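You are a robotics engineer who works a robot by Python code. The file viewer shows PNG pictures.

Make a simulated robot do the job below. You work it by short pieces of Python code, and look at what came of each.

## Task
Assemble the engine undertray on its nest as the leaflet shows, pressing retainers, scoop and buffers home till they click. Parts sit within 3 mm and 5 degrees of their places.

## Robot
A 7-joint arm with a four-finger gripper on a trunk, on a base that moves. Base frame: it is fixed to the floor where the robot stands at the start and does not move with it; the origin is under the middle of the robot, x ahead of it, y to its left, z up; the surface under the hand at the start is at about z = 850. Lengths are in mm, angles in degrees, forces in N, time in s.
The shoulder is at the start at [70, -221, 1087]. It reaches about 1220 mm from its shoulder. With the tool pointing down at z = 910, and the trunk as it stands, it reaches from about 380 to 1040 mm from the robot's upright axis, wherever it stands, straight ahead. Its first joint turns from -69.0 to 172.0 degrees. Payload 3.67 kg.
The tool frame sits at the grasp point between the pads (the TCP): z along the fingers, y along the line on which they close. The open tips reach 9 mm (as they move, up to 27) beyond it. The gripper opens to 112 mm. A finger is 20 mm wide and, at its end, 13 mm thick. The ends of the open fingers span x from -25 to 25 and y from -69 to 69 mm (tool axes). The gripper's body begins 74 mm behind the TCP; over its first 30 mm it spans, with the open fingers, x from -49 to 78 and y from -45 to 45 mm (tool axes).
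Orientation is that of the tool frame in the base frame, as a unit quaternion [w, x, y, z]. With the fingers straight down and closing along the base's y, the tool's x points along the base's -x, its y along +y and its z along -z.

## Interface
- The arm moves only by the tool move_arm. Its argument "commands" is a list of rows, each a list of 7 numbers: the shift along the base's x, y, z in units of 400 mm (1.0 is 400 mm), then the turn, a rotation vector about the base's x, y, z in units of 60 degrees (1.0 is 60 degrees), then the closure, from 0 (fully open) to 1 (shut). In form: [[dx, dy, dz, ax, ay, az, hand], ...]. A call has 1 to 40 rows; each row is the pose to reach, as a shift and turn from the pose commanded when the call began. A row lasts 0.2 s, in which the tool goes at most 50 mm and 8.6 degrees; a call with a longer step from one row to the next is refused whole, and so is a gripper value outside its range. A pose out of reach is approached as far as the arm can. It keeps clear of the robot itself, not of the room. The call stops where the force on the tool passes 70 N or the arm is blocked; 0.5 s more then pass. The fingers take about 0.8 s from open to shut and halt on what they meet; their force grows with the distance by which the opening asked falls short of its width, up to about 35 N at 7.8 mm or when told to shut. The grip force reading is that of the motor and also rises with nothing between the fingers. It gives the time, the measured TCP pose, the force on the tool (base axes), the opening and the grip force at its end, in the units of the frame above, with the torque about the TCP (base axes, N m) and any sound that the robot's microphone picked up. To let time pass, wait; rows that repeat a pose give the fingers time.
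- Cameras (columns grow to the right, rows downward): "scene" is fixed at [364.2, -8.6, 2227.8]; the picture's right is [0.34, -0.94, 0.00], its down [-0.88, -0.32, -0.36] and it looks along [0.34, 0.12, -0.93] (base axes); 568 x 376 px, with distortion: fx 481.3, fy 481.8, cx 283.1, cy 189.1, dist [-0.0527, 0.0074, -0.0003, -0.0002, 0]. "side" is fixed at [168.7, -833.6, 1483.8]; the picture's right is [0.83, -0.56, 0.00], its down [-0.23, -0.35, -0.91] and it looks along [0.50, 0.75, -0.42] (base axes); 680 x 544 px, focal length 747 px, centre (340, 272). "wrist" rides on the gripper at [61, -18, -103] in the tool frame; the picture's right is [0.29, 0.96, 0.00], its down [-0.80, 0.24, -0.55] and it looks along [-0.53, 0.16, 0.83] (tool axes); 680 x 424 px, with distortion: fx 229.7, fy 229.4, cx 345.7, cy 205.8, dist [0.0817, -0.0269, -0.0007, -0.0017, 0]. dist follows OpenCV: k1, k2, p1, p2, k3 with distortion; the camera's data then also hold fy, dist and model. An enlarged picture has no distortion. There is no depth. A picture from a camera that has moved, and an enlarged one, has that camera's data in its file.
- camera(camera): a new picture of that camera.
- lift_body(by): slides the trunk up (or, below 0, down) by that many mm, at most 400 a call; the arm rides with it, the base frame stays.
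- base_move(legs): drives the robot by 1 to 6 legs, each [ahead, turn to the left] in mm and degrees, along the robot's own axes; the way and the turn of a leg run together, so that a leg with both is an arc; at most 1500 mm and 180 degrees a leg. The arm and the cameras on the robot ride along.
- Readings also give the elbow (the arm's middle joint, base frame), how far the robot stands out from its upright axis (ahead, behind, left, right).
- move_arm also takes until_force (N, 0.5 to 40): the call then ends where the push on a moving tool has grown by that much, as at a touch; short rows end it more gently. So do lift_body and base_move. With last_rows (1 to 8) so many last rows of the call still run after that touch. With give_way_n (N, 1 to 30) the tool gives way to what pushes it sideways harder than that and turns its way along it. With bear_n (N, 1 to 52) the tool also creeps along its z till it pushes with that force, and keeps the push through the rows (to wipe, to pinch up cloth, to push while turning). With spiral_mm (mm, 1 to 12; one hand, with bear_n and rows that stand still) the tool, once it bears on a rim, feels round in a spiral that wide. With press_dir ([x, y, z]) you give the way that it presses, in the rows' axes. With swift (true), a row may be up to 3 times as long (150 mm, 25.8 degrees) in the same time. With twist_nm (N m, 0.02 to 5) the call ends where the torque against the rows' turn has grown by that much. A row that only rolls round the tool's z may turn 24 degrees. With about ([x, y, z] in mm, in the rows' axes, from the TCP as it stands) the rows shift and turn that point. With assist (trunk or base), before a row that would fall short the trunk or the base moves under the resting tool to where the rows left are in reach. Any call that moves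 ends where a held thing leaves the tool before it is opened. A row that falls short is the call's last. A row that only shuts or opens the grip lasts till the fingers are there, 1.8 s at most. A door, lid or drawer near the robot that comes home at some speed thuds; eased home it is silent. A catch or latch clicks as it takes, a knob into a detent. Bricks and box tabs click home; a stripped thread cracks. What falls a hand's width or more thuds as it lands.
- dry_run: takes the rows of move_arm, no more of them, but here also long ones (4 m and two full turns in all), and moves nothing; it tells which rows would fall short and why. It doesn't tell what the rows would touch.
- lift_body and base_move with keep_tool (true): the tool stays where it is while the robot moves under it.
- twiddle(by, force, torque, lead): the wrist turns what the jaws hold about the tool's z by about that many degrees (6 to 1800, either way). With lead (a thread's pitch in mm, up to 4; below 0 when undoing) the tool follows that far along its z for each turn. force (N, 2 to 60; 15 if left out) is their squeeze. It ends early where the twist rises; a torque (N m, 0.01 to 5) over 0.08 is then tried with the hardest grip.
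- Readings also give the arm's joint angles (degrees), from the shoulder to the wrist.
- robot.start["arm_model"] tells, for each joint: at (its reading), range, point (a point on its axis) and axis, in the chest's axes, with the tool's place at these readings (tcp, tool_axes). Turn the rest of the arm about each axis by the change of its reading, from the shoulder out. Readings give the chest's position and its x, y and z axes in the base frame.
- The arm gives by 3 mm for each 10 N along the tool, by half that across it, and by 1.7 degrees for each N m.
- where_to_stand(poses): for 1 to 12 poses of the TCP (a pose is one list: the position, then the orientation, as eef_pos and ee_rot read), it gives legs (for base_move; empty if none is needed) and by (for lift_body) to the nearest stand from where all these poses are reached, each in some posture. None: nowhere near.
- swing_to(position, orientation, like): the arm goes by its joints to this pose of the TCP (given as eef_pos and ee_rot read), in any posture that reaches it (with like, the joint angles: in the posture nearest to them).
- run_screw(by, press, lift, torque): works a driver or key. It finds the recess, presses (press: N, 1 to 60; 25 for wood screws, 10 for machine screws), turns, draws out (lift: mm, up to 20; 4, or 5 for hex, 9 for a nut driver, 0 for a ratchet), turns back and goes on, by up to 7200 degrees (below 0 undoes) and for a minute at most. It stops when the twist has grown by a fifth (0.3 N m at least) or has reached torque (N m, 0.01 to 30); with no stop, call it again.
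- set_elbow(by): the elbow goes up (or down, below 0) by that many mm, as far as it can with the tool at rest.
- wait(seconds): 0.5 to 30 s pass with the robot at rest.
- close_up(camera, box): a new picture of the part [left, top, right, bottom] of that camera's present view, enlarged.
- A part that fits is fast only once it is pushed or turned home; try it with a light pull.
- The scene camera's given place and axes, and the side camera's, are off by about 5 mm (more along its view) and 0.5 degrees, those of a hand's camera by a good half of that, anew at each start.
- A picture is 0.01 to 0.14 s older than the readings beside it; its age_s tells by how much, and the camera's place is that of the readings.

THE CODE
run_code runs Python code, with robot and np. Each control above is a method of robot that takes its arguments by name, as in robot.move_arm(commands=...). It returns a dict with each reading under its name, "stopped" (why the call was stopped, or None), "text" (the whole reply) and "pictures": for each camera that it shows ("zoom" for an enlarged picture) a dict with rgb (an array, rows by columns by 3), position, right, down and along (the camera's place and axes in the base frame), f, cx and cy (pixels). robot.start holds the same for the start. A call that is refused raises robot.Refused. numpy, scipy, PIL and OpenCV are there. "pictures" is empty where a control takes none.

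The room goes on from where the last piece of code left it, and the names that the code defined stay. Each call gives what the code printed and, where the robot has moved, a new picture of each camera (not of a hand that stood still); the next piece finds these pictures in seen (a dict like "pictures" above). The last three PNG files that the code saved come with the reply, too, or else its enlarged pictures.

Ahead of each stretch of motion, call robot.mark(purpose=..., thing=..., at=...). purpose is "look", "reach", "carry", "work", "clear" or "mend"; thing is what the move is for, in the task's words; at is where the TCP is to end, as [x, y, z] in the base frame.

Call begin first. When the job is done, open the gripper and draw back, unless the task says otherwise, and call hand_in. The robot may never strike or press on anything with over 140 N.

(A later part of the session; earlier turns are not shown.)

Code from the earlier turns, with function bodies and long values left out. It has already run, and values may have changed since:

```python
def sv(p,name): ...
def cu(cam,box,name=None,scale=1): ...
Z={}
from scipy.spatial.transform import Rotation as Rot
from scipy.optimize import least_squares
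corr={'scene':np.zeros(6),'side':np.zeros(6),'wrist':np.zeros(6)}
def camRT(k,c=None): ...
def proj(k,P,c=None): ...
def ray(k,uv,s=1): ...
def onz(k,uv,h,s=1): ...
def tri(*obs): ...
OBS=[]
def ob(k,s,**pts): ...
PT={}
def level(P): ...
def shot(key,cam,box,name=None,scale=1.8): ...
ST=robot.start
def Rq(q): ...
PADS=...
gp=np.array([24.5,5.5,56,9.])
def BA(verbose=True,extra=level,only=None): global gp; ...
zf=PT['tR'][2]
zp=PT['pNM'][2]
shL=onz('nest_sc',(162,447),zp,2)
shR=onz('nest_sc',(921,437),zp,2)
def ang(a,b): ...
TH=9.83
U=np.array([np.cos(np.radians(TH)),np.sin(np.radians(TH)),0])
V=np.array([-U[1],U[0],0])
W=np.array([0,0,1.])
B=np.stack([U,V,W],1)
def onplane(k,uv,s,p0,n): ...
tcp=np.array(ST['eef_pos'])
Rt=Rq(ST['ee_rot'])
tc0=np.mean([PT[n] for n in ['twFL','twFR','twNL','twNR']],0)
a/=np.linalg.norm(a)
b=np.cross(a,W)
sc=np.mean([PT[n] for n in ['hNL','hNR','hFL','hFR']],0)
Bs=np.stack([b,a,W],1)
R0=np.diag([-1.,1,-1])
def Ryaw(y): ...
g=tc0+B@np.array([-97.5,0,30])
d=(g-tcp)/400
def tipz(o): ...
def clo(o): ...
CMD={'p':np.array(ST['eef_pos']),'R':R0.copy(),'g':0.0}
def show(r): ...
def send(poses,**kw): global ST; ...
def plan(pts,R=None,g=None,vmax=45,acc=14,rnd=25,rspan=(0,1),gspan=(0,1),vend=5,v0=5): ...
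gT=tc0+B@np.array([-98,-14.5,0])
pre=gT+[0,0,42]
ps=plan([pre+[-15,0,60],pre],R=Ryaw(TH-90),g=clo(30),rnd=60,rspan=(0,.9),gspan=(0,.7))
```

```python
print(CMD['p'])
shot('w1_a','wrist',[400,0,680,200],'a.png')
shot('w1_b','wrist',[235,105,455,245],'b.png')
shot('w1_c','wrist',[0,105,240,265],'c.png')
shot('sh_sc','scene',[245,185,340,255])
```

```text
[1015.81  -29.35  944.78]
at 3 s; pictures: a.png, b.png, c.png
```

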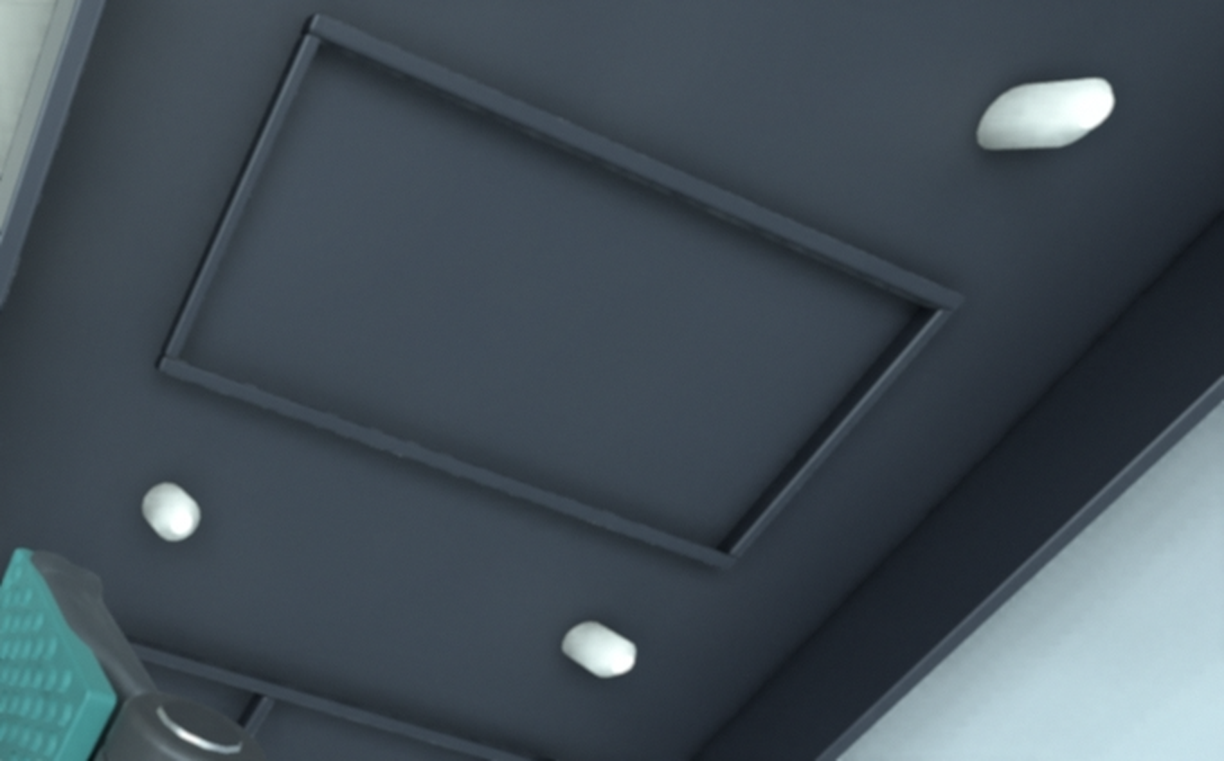

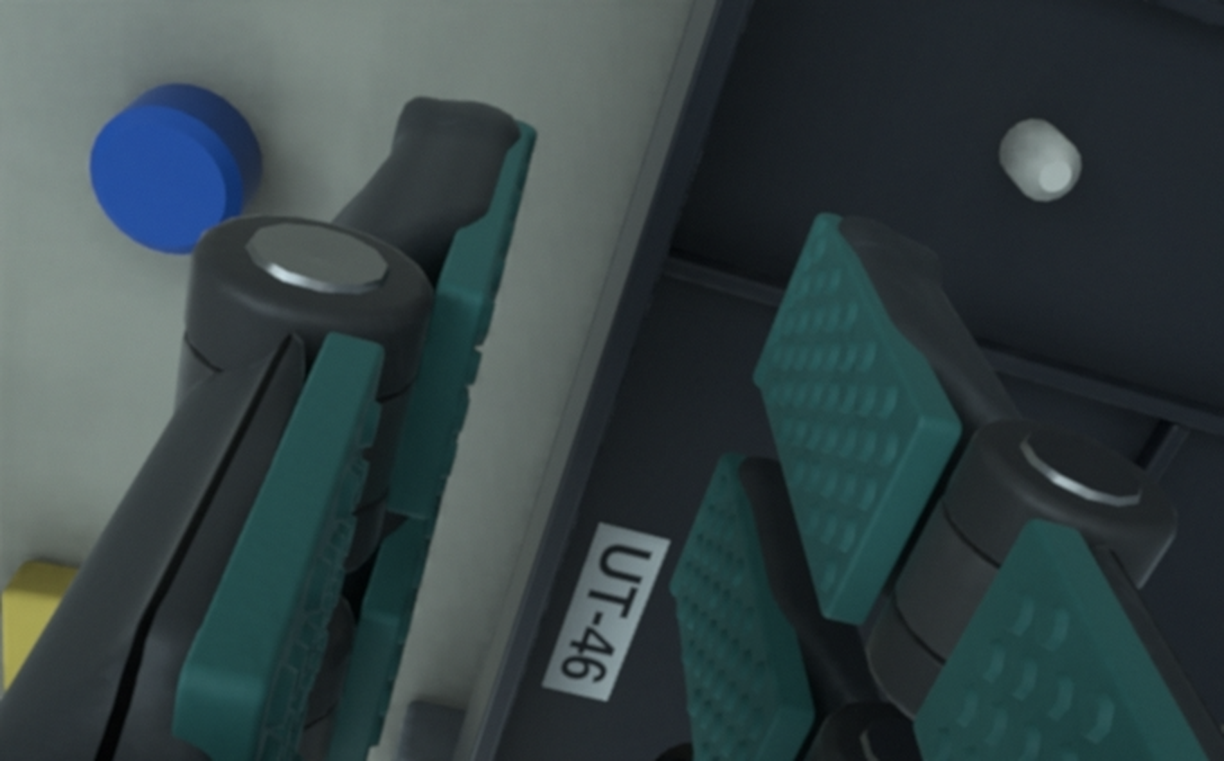

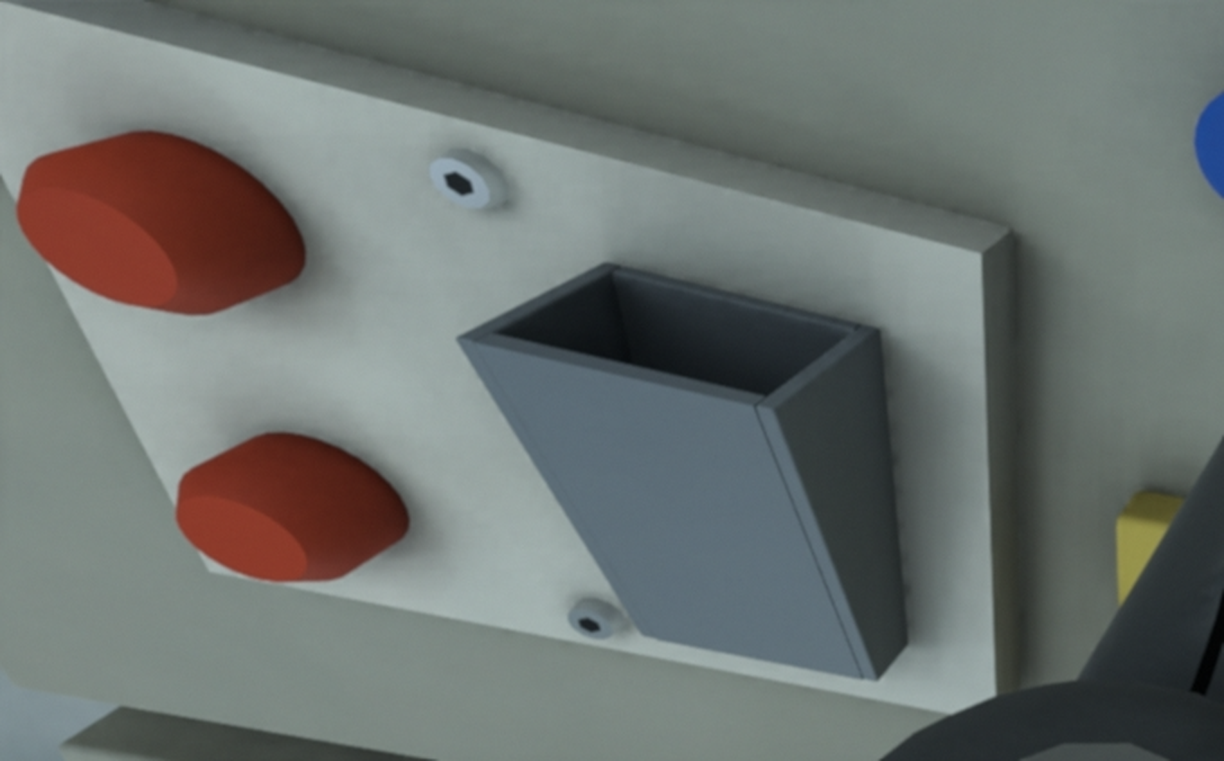

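```python
for k in ['w1_a','w1_b','w1_c']: Z[k]['sig']=1.5
ob('w1_a',1.8,tsFL=(1101,97),tsFR=(620,658),tpNL=(315,16),tpNR=(160,367),tpFL=(966,298),tpFR=(724,570))
ob('w1_b',1.8,tsNR=(1055,177),r4=(159,184))
ob('w1_c',1.8,kL=(458,183),kR=(588,624),b1=(97,248),b2=(241,539),scNL=(458,339),scFL=(773,410),scFR=(877,680),scNR=(642,634),kNR=(208,572),kFL=(981,253))
ob('parts_sc',2,kFL=(510,221))
BA(only=['p','t','r','k','b','sc'])
zf=PT['tR'][2]
tc0=np.mean([PT[n] for n in ['twFL','twFR','twNL','twNR']],0); tc0[2]=zf
tcp=np.array(ST['eef_pos']);Rt=Rq(ST['ee_rot'])
print('wall top',[(onz('w1_b',uv,zf+21,1.8)-tcp)@B for uv in [(722,5),(750,5),(476,755),(495,755)]])
print('rib top',[(onz('w1_b',uv,zf+4,1.8)-tcp)@B for uv in [(668,266),(1200,417)]])
print('tips',[(onplane('w1_b',uv,1.8,tcp+Rt[:,0]*x,Rt[:,0])-tcp)@Rt for uv,x in [((537,128),25),((818,213),25),((754,378),5),((722,457),-5),((670,588),-25)]])
```

```text
scene [ 6.49 -3.16  1.73  0.25  0.08 -0.36] [3.24 3.1  1.69 0.12 0.13 0.08]
side [ 0.67  1.5   0.45 -0.07 -0.15 -0.23] [1.36 1.46 0.94 0.07 0.07 0.05]
wrist [-1.35 -0.49  0.95 -0.17  0.35  0.13] [0.2  0.33 0.65 0.05 0.05 0.07]
gp [25.02  5.05 56.53  8.65] 2.3454198079333537
b1 [ 797.01 -141.88  877.95] [0.3 0.4 0.8] [0.7, 0.7, 3.2]
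b2 [ 807.29 -200.82  877.99] [0.3 0.4 0.8] [0.4, 0.3, 1.6]
kFL [914.32 -92.07 861.81] [0.4 0.5 1. ] [0.3, 0.2]
kFR [ 934.92 -209.62  861.6 ] [0.6 0.5 0.9] [0.5, 0.3]
kL [ 837.59 -115.36  865.34] [0.3 0.4 0.8] [0.4, 0.4, 0.9]
kNL [ 761.98 -118.82  862.44] [0.5 0.5 0.9] [0.0, 0.0]
kNR [ 783.22 -236.32  862.25] [0.4 0.4 0.8] [0.4, 0.2, 0.6]
kR [ 854.79 -213.5   865.32] [0.4 0.4 0.8] [0.4, 0.3, 0.5]
pFL [818.14 597.2  883.38] [1.1 1.3 0.9] [0.2, 0.2]
pFM [848.42 452.82 883.36] [0.9 1.  0.9] [0.1, 0.1]
pFR [873.97 307.49 883.31] [0.7 0.7 0.9] [0.3, 0.1, 0.5]
pNM [691.51 425.59 883.42] [0.7 1.  0.9] [0.4, 0.0, 0.4]
pNR [716.92 280.2  883.36] [0.6 0.7 0.9] [0.2, 0.2, 0.3]
pinL [677.58 572.42 898.85] [0.9 1.4 1.1] [0.7, 0.4, 0.3]
pinR [786.36 292.65 897.54] [0.8 0.9 1. ] [1.1, 0.8]
r1 [873.85 125.44 865.59] [0.6 0.5 0.8] [0.5, 0.6]
r2 [791.14  -4.68 865.53] [0.4 0.3 0.8] [0.6, 0.9, 0.2]
r3 [770.42 -61.38 865.53] [0.3 0.3 0.8] [0.8, 1.0, 0.4]
r4 [952.46 -52.57 865.35] [0.3 0.3 0.8] [0.6, 0.8, 0.3, 1.2]
scFL [ 900.35 -115.02  891.67] [0.3 0.4 0.8] [0.9, 0.6, 1.0]
scFR [ 914.08 -192.75  873.65] [0.4 0.4 0.8] [0.2, 0.1, 0.3]
scNL [ 857.34 -122.19  891.61] [0.3 0.4 0.7] [1.6, 0.9, 0.9]
scNR [ 870.92 -200.08  873.73] [0.4 0.4 0.8] [1.1, 0.4, 1.3]
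tR [1125.85 -143.5   872.61] [0.7 0.6 0.9] [0.1, 0.2]
ta [1162.95  -37.92  872.66] [0.7 0.6 0.9] [0.1, 0.1]
tb [1167.61  -65.34  872.59] [0.7 0.6 0.9] [0.2, 0.3]
tb1 [1063.9   -50.46  872.69] [0.6 0.5 0.9] [0.2, 0.2]
tb2 [1075.07 -113.98  872.68] [0.6 0.5 0.9] [0.3, 0.3]
tc [1172.52  -93.04  872.71] [0.7 0.6 0.9] [0.3, 0.2]
tcNL [982.4  152.42 872.12] [0.7 0.6 1. ] [0.1, 0.1]
tcNR [1041.6  -180.62  872.28] [0.7 0.5 1. ] [0.0, 0.0]
tpFL [1157.58   99.64  875.83] [1.  0.6 1.2] [1.5, 0.8, 2.5]
tpFR [1165.45   50.43  876.08] [0.8 0.5 1.1] [0.4, 0.2, 1.1]
tpNL [1033.1    77.31  876.3 ] [0.5 0.4 1. ] [0.5, 0.6, 1.6]
tpNR [1041.55   28.88  876.96] [0.5 0.4 1. ] [0.6, 0.1, 1.3]
tsFL [1139.61  119.82  884.86] [0.9 0.6 1.1] [0.6, 1.1, 3.4]
tsFR [1156.02   27.29  884.47] [0.8 0.5 1.1] [0.2, 0.8, 2.1]
tsNL [1041.79  102.18  885.21] [0.8 0.6 1. ] [0.2, 0.1]
tsNR [1057.97    9.44  885.15] [0.5 0.4 0.9] [0.6, 0.1, 0.9]
twFL [1180.68  166.86  893.89] [1.  0.7 1.2] [0.2, 0.2]
twFR [1232.92 -126.84  893.8 ] [0.9 0.7 1.1] [0.0, 0.0]
twNL [988.86 133.63 893.71] [0.8 0.7 1. ] [0.9, 0.8]
twNR [1040.15 -160.2   893.64] [0.7 0.5 1. ] [0.6, 0.4]
wall top [array([  0.48,  38.02, -50.39]), array([  3.5 ,  38.94, -50.39]), array([  1.04, -81.29, -50.39]), array([  4.  , -80.4 , -50.39])]
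rib top [array([  7.23,   0.93, -67.39]), array([ 91.85,   1.78, -67.39])]
tips [array([ 25.  , -16.43,  28.42]), array([25.  , 14.24, 28.44]), array([ 5.  , 14.47, 28.44]), array([-5.  , 14.02, 26.89]), array([-25.  ,  14.23,  27.41])]
at 3 s; pictures: none, as the robot has not moved
```

```python
tgt=CMD['p']+B@np.array([1.8,0.9,-42.2])
robot.mark(purpose='reach',thing='undertray',at=list(tgt))
ps=plan([tgt],g=clo(22),vmax=16,acc=6,vend=3)
ps+=[(tgt,CMD['R'],g) for g in (clo(10),1.0,1.0)]
r=send(ps)
shot('t2_sd','side',[450,245,563,335],'a.png')
```

```text
t 5.7 pos [1016.5, -23.8, 901.9] yaw -80.02 zaxis [-0.09  0.07] F [-0.7, 0.0, 0.8] T [0.01, 0.01, -0.05] open 4.0 gf 32.6 stop None
   mean force: [-0.21, 0.13, 0.6]
   joint angles: [111.2, -13.0, -2.1, 38.6, 7.0, -72.4, 89.3]
   joints allow a turn about the tool's z of: [90.0, -280.0]
at 6 s; pictures: scene, wrist, side, a.png
```

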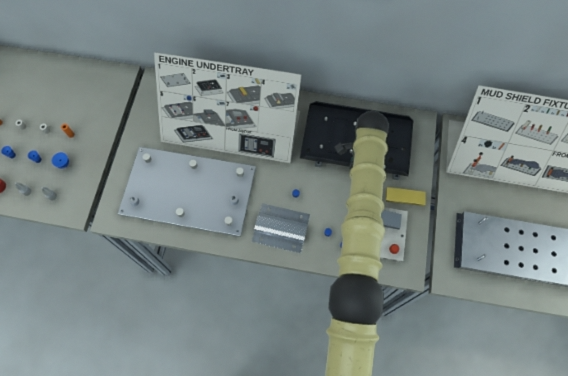

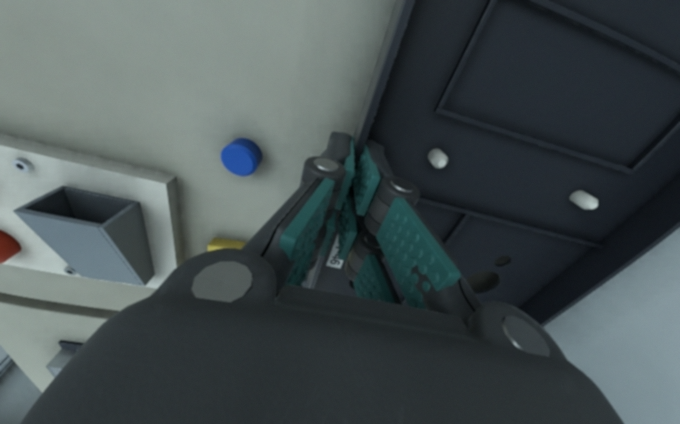

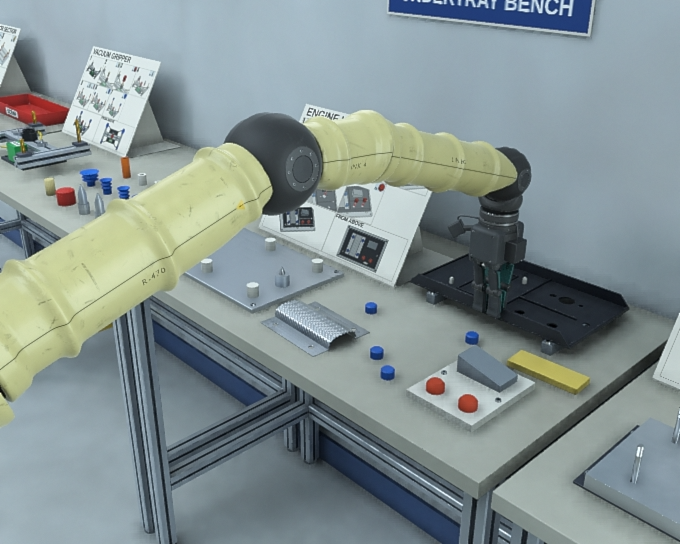

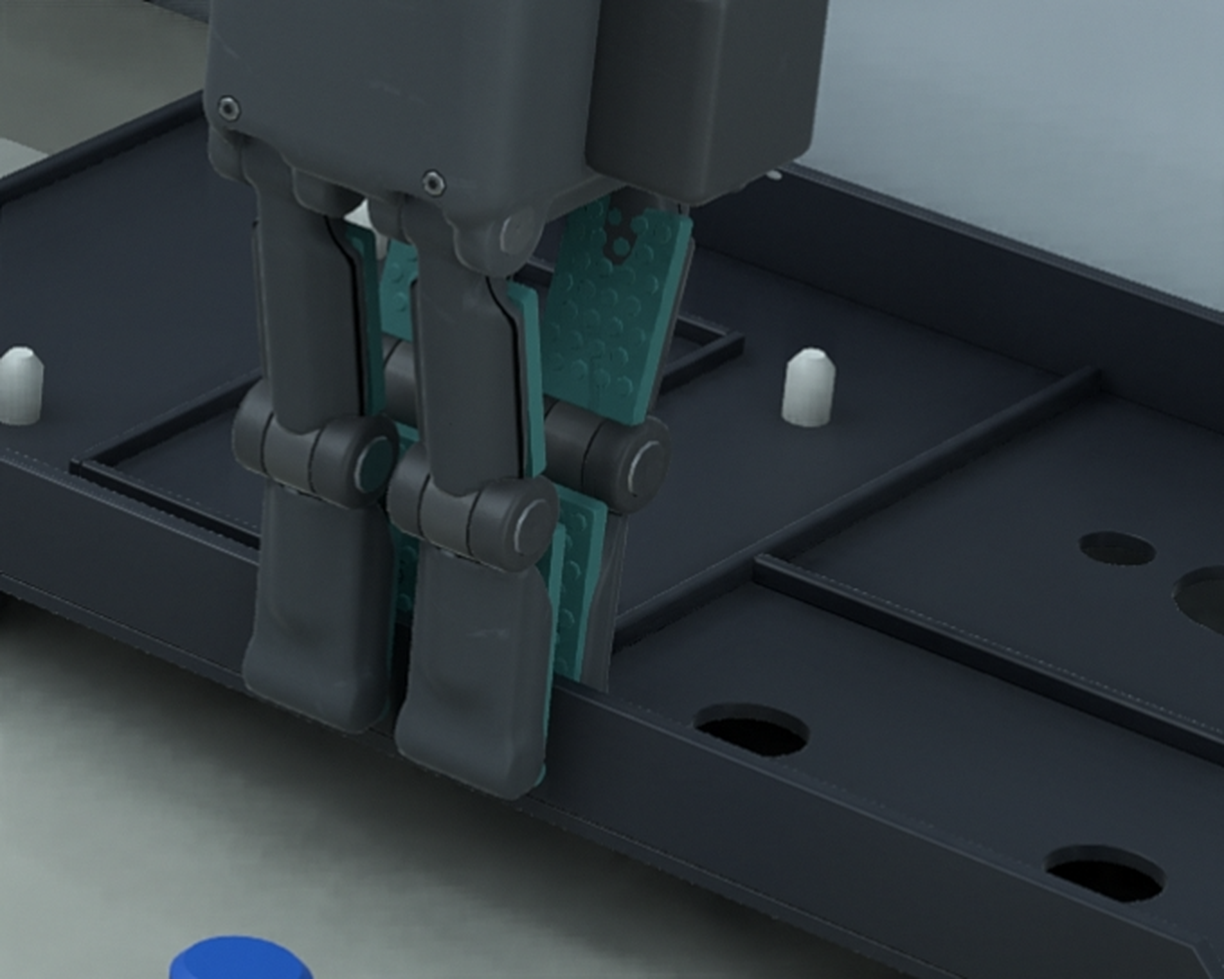

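```python
print(CMD['p']); print(ST['text'])
shot('w2_a','wrist',[400,60,680,260],'a.png')
shot('w2_b','wrist',[215,110,455,260],'b.png')
for k in ['w2_a','w2_b']:
    for n in ['tsNR','tsFR','r4','tpNR','tpFR']: print(k,n,proj(k,PT[n])*1.8)
```

```text
[1017.43  -28.15  902.58]
clock: 5.7
eef_pos: [1016.5, -23.8, 901.9]
ee_rot: [-0.001, 0.643, 0.766, 0.0]
ft_force: [-0.7, 0.0, 0.8]
mean force: [-0.21, 0.13, 0.6]
wrist_torque: [0.01, 0.01, -0.05]
opening: 4.0
grasp_force: 32.6
joint angles: [111.2, -13.0, -2.1, 38.6, 7.0, -72.4, 89.3]
elbow: [555.3, -105.2, 1237.4]
joints allow a turn about the tool's z of: [90.0, -280.0]
trunk travel left (down, up): [-535.0, 305.0]
robot x, y, heading: [1.8, 0.2, 0.2]
stands out: [1070.0, 280.0, 300.0, 302.0]
chest position: [0.5, 1.1, 1086.0]
chest axes: [[1.0, 0.0, -0.0001], [0.0, 1.0, 0.0001], [0.0001, -0.0001, 1.0]]
w2_a tsNR [250.38 387.67]
w2_a tsFR [797.56 549.29]
w2_a r4 [-536.04  383.08]
w2_a tpNR [228.23 192.93]
w2_a tpFR [928.69 434.62]
w2_b tsNR [1148.72  268.67]
w2_b tsFR [1868.71  481.33]
w2_b r4 [113.91 262.62]
w2_b tpNR [1119.57   12.41]
w2_b tpFR [2041.26  330.44]
at 6 s; pictures: a.png, b.png
```

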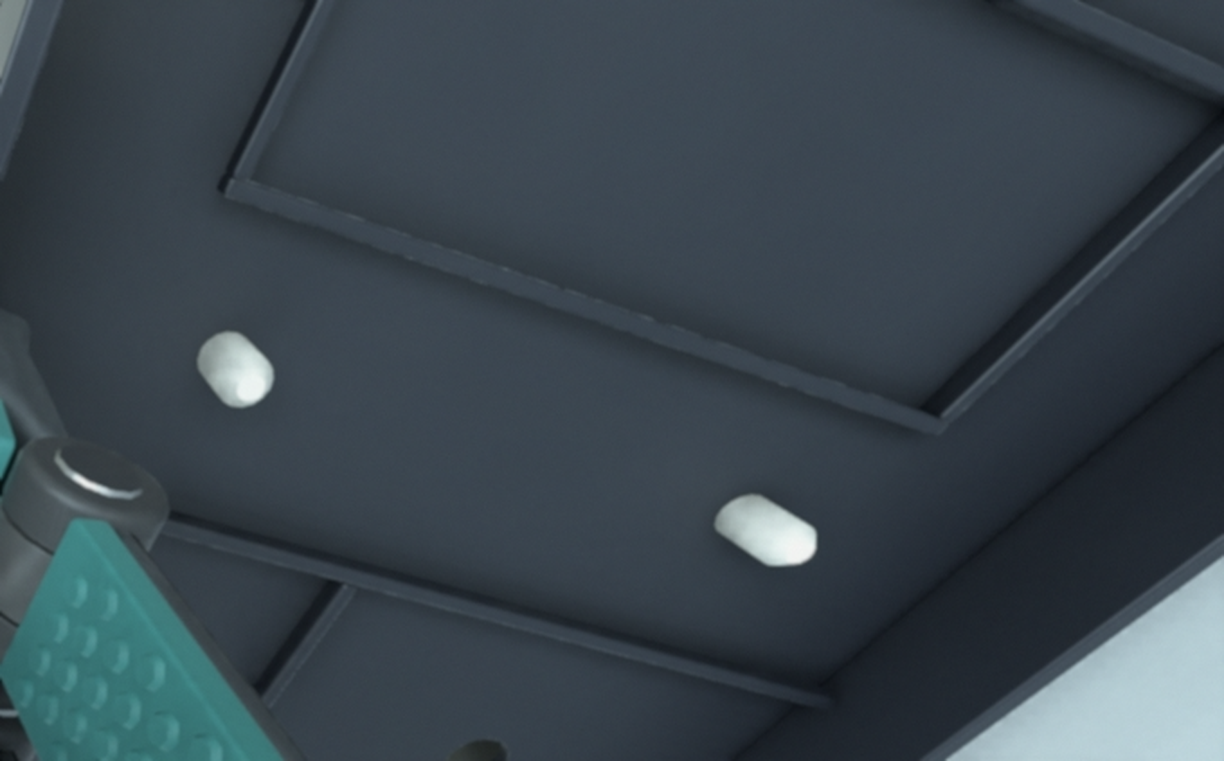

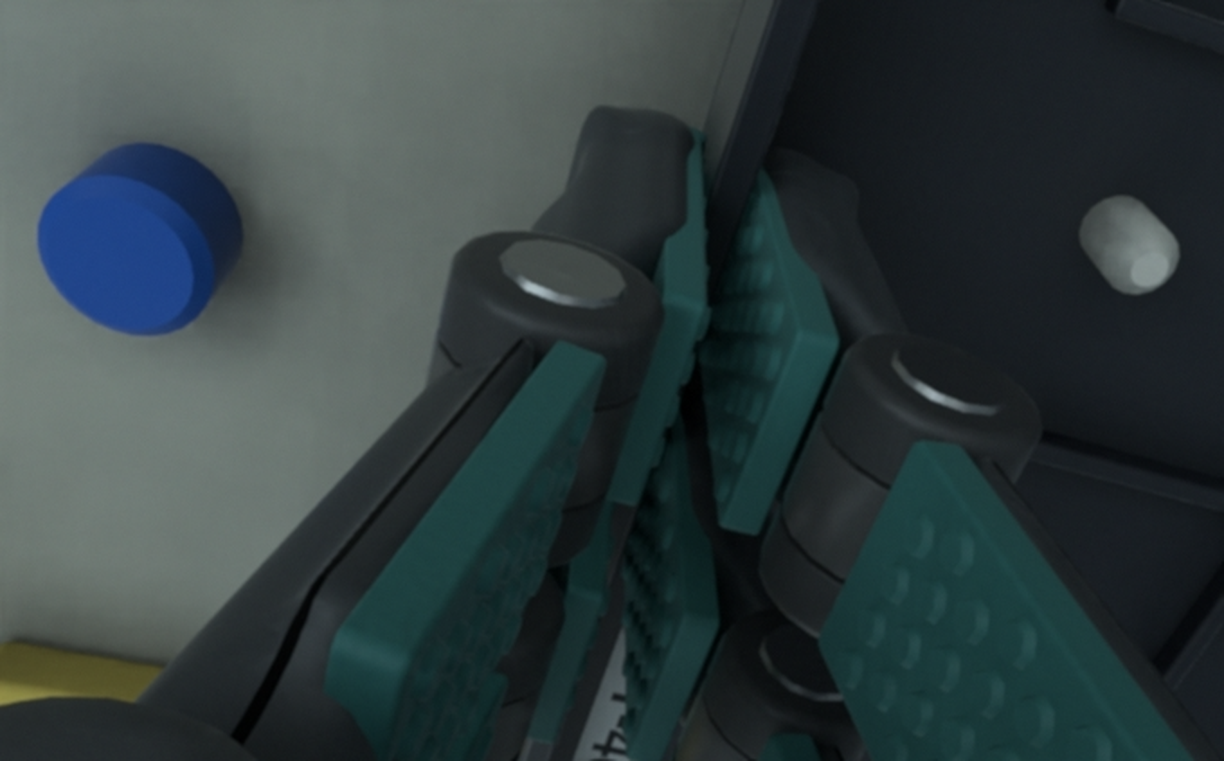

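```python
grasp_tray=(np.array(ST['eef_pos']),Rq(ST['ee_rot']))
ob('w2_b',1.8,r4=(117,262)); Z['w2_b']['sig']=1.5
tgt=CMD['p']+B@np.array([-15,-3,70])
robot.mark(purpose='carry',thing='undertray',at=list(tgt))
r=send(plan([CMD['p']+[0,0,30],tgt],vmax=14,acc=4,v0=2))
print(CMD['p'])
shot('t3_sd','side',[405,190,645,370],'a.png')
shot('w3_a','wrist',[400,60,680,260],'b.png')
```

```text
t 7.8 pos [1004.1, -32.4, 971.9] yaw -79.86 zaxis [-0.18  0.15] F [0.4, -0.6, -4.0] T [-0.1, 0.28, -0.01] open 4.0 gf 33.1 stop None
   joint angles: [117.2, -12.7, -1.5, 42.1, 7.5, -74.9, 88.6]
   joints allow a turn about the tool's z of: [90.0, -280.0]
[1003.17  -33.67  972.58]
at 8 s; pictures: scene, wrist, side, a.png, b.png
```

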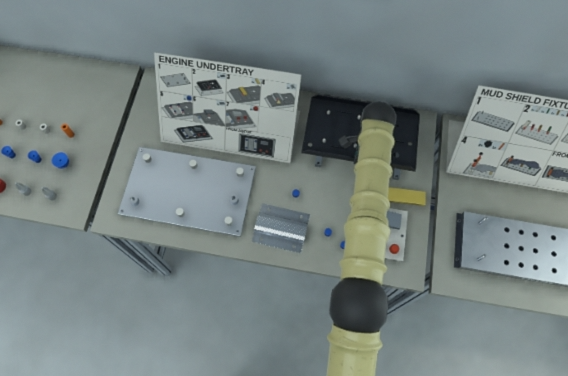

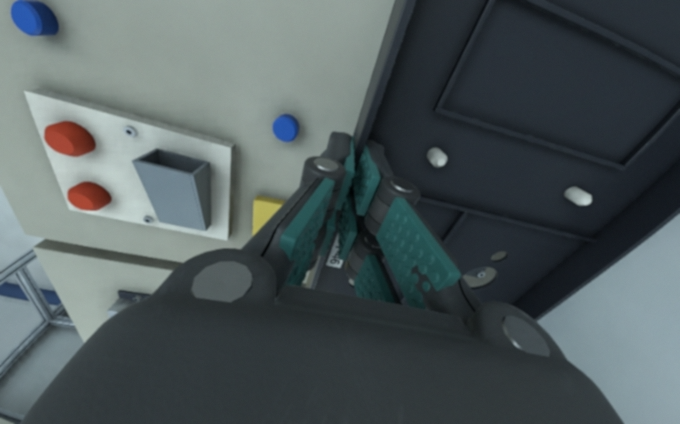

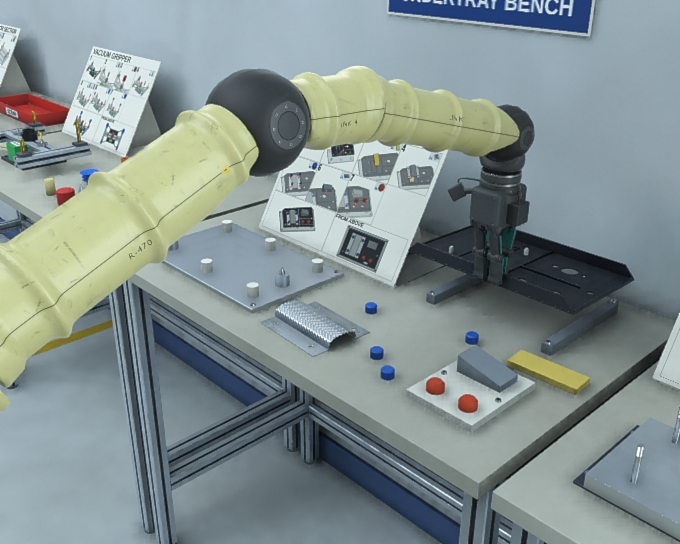

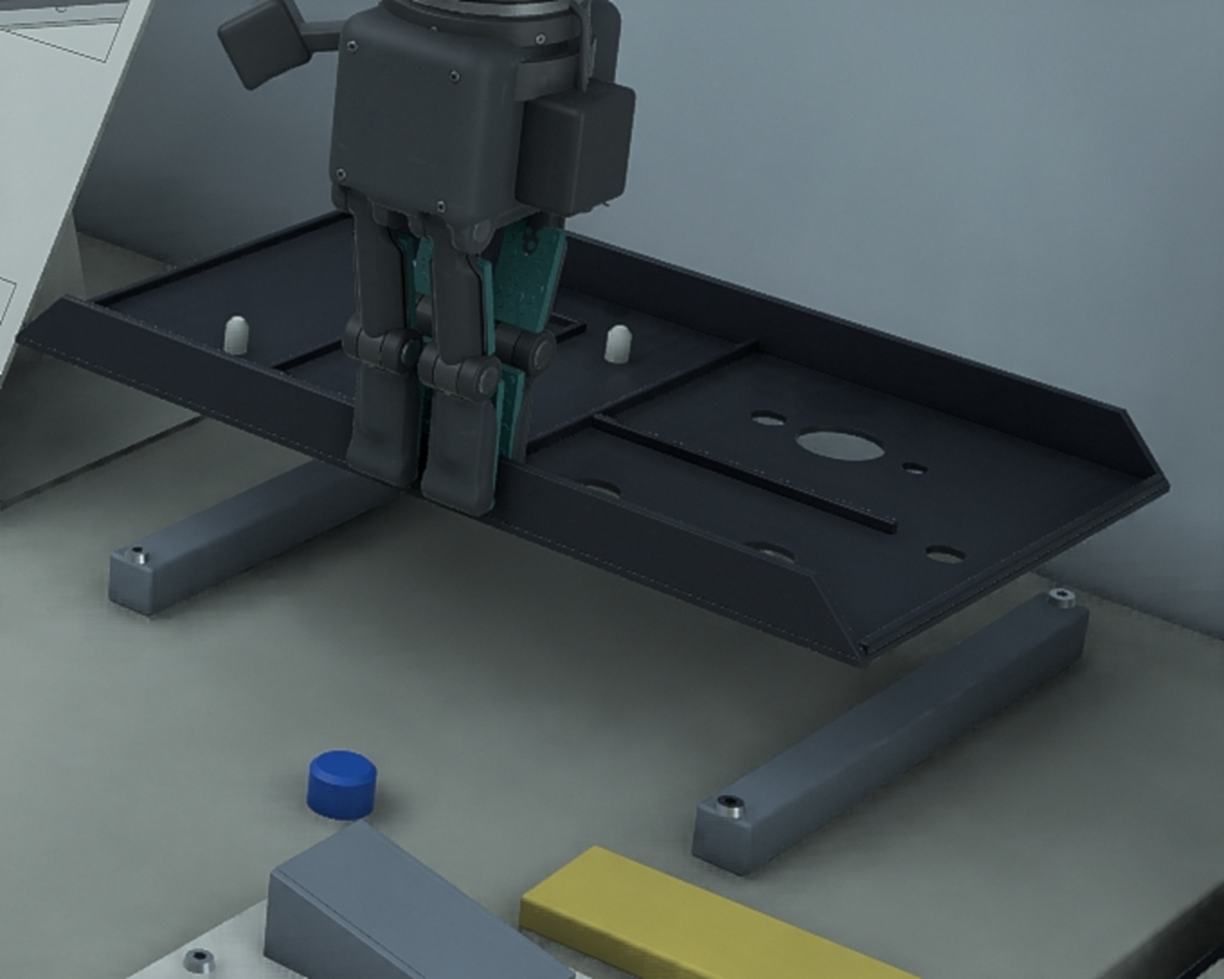

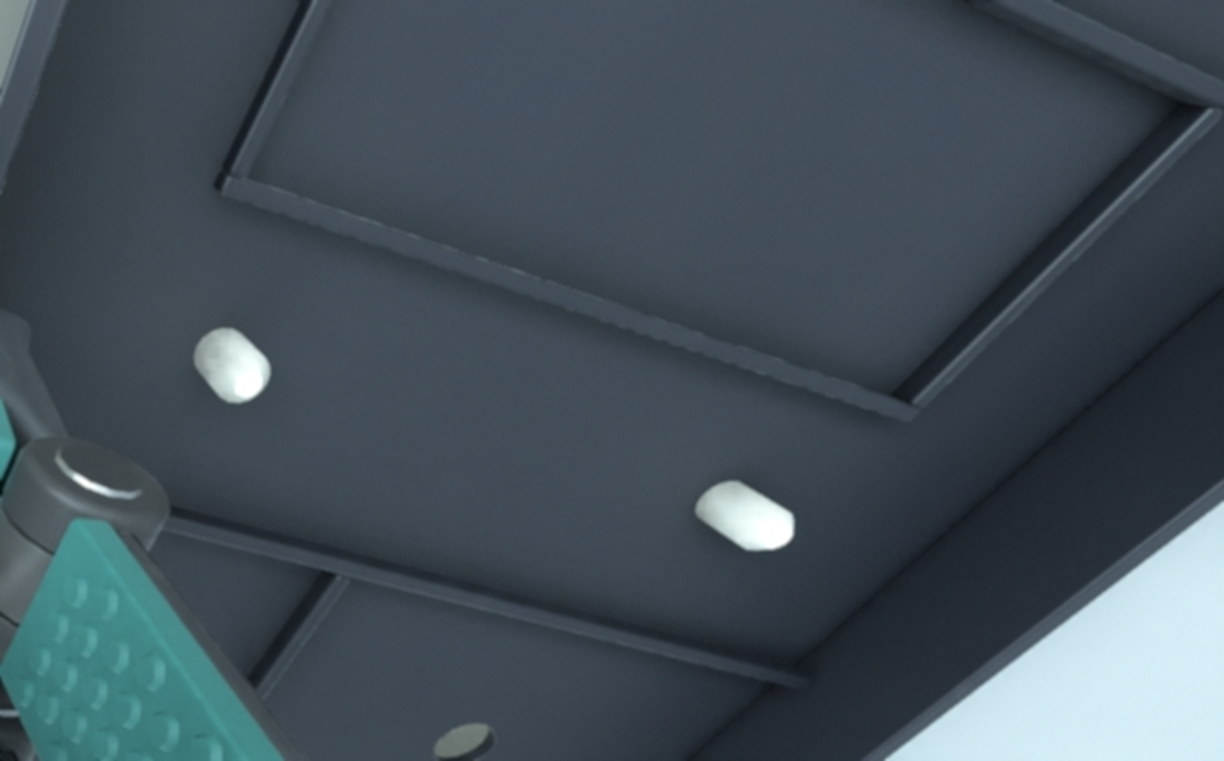

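```python
PT['tL']=onz('tray_sc',(140,472),zf,2)
th_t=np.mean([ang(PT['twNR'],PT['twNL']),ang(PT['twFR'],PT['twFL'])])-90; print(th_t,ang(PT['sNR'],PT['sNL'])-90)
TH=10.0
U=np.array([np.cos(np.radians(TH)),np.sin(np.radians(TH)),0]); V=np.array([-U[1],U[0],0]); B=np.stack([U,V,W],1)
TM={n:(PT[n]-tc0)@B for n in PT if n[0]=='t'}
def fitpose(M,obs,p0,R0_,planar=False,verbose=True):
    def f(x):
        x=x.copy()
        if planar: x[3:5]=0
        R=Rot.from_rotvec(x[3:]).as_matrix()@R0_
        return np.concatenate([(proj(k,p0+x[:3]+R@M[n])-np.array(uv)/s)/Z[k].get('sig',.7) for k,s,d in obs for n,uv in d.items()])
    s=least_squares(f,np.zeros(6),loss='soft_l1',f_scale=2,x_scale=[1,1,1,.01,.01,.01])
    if planar: s.x[3:5]=0
    if verbose: print('fit res',np.abs(s.fun).max().round(1),np.sqrt(np.mean(s.fun**2)).round(2),'d',s.x[:3]@B,'rot(uvw)',np.degrees(s.x[3:])@B)
    return p0+s.x[:3],Rot.from_rotvec(s.x[3:]).as_matrix()@R0_
Z['w3_a']['sig']=1.5
tcp=np.array(ST['eef_pos']);Rt=Rq(ST['ee_rot'])
pT,RT=fitpose(TM,[('t3_sd',1.8,dict(tR=(945,554),ta=(768,418),tb=(840,445),tc=(915,468),tsNL=(237,319),tsFR=(620,328),twNL=(68,296),twNR=(814,572),twFR=(1126,409),tcNR=(863,668),tcNL=(15,340))),
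 ('w3_a',1.8,dict(tsNR=(246,385),tsFR=(778,531),tpNR=(219,190),tpFR=(907,421)))],tc0+tcp-grasp_tray[0],B)
inhand=((pT-tcp)@Rt,Rt.T@RT)
zp=PT['pNM'][2]
shL=onz('nest_sc',(162,447),zp,2); shR=onz('nest_sc',(921,437),zp,2)
print(shL,PT['pinL'],shR,PT['pinR'])
pinL=(shL+PT['pinL'])/2; pinR=(shR+PT['pinR'])/2; pinL[2]=pinR[2]=zp
yawN=ang(pinR,pinL)-ang(TM['tR'],TM['tL']); RN=Rot.from_euler('z',yawN,degrees=True).as_matrix()
pN=(pinL+pinR)/2-RN@(TM['tL']+TM['tR'])/2+[0,0,3]
print(yawN,pN)
Rg=RN@inhand[1].T; pg=pN-Rg@inhand[0]; print(pg,np.degrees(Rot.from_matrix(Rg@CMD['R'].T).as_rotvec())@B,(pg-tcp)@B)
d=(pg-CMD['p'])/400
print(robot.dry_run(commands=[[d[0],d[1],d[2],0,0,0,1]])['text'])
```

```text
9.99376196729429 9.959817862886794
fit res 4.1 1.24 d [-0.45  1.29 -3.72] rot(uvw) [0.31 1.39 0.34]
[677.37 572.5  883.42] [677.58 572.42 898.85] [785.74 291.91 883.42] [786.36 292.65 897.54]
10.16529832183538 [770.43 439.09 886.42]
[676.08 411.05 917.12] [-0.14 -1.24  0.14] [-246.03  493.68  -54.78]
every row is in reach
at 8 s; pictures: scene, wrist, side
```

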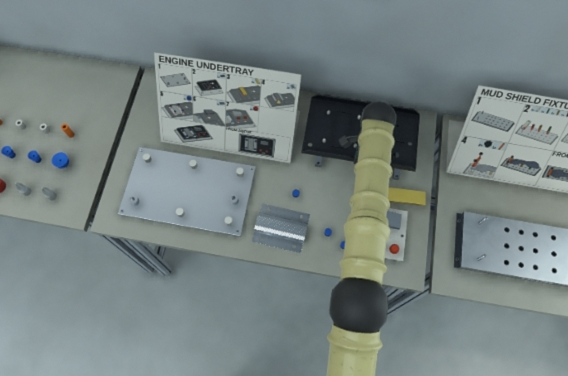

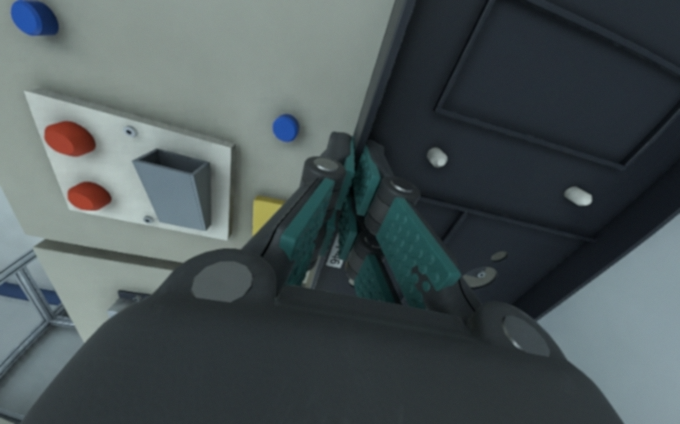

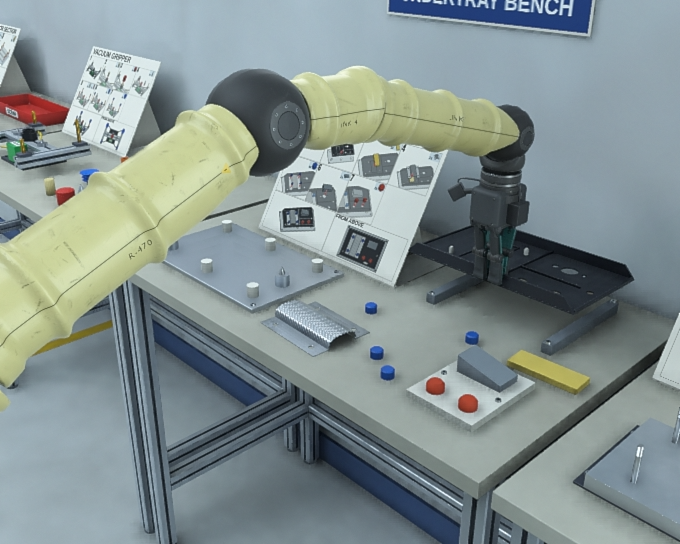

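```python
hov=pg+[0,0,23]
robot.mark(purpose='carry',thing='undertray',at=list(pg))
c1=CMD['p']+B@np.array([-250,0,0]); c2=hov.copy(); c2[2]=968
ps=plan([c1,c2-V*10,hov],R=Rg,vmax=36,acc=6,rnd=[90,40],v0=3,vend=3); print(len(ps))
r=send(ps); print(CMD['p'])
shot('t4_sd','side',[138,170,360,320],'a.png')
shot('t4_sc','scene',[102,135,262,241],'b.png',2)
shot('w4_a','wrist',[400,60,680,260],'c.png')
```

```text
26
t 14.0 pos [677.7, 410.4, 948.9] yaw -80.35 zaxis [1.38 0.04] F [0.6, 0.9, -1.1] T [0.03, -0.02, -0.01] open 0.0 gf 28.4 stop stopped in row 25: the held thing left the tool; the commanded pose is now the measured one
   joint angles: [119.8, -19.9, 60.7, 66.4, -47.0, -69.8, 151.2]
   joints allow a turn about the tool's z of: [0.0, -330.0]
   stopped in row 25: the held thing left the tool; the commanded pose is now the measured one
[677.7 410.4 948.9]
at 14 s; pictures: scene, wrist, side, a.png, b.png, c.png
```

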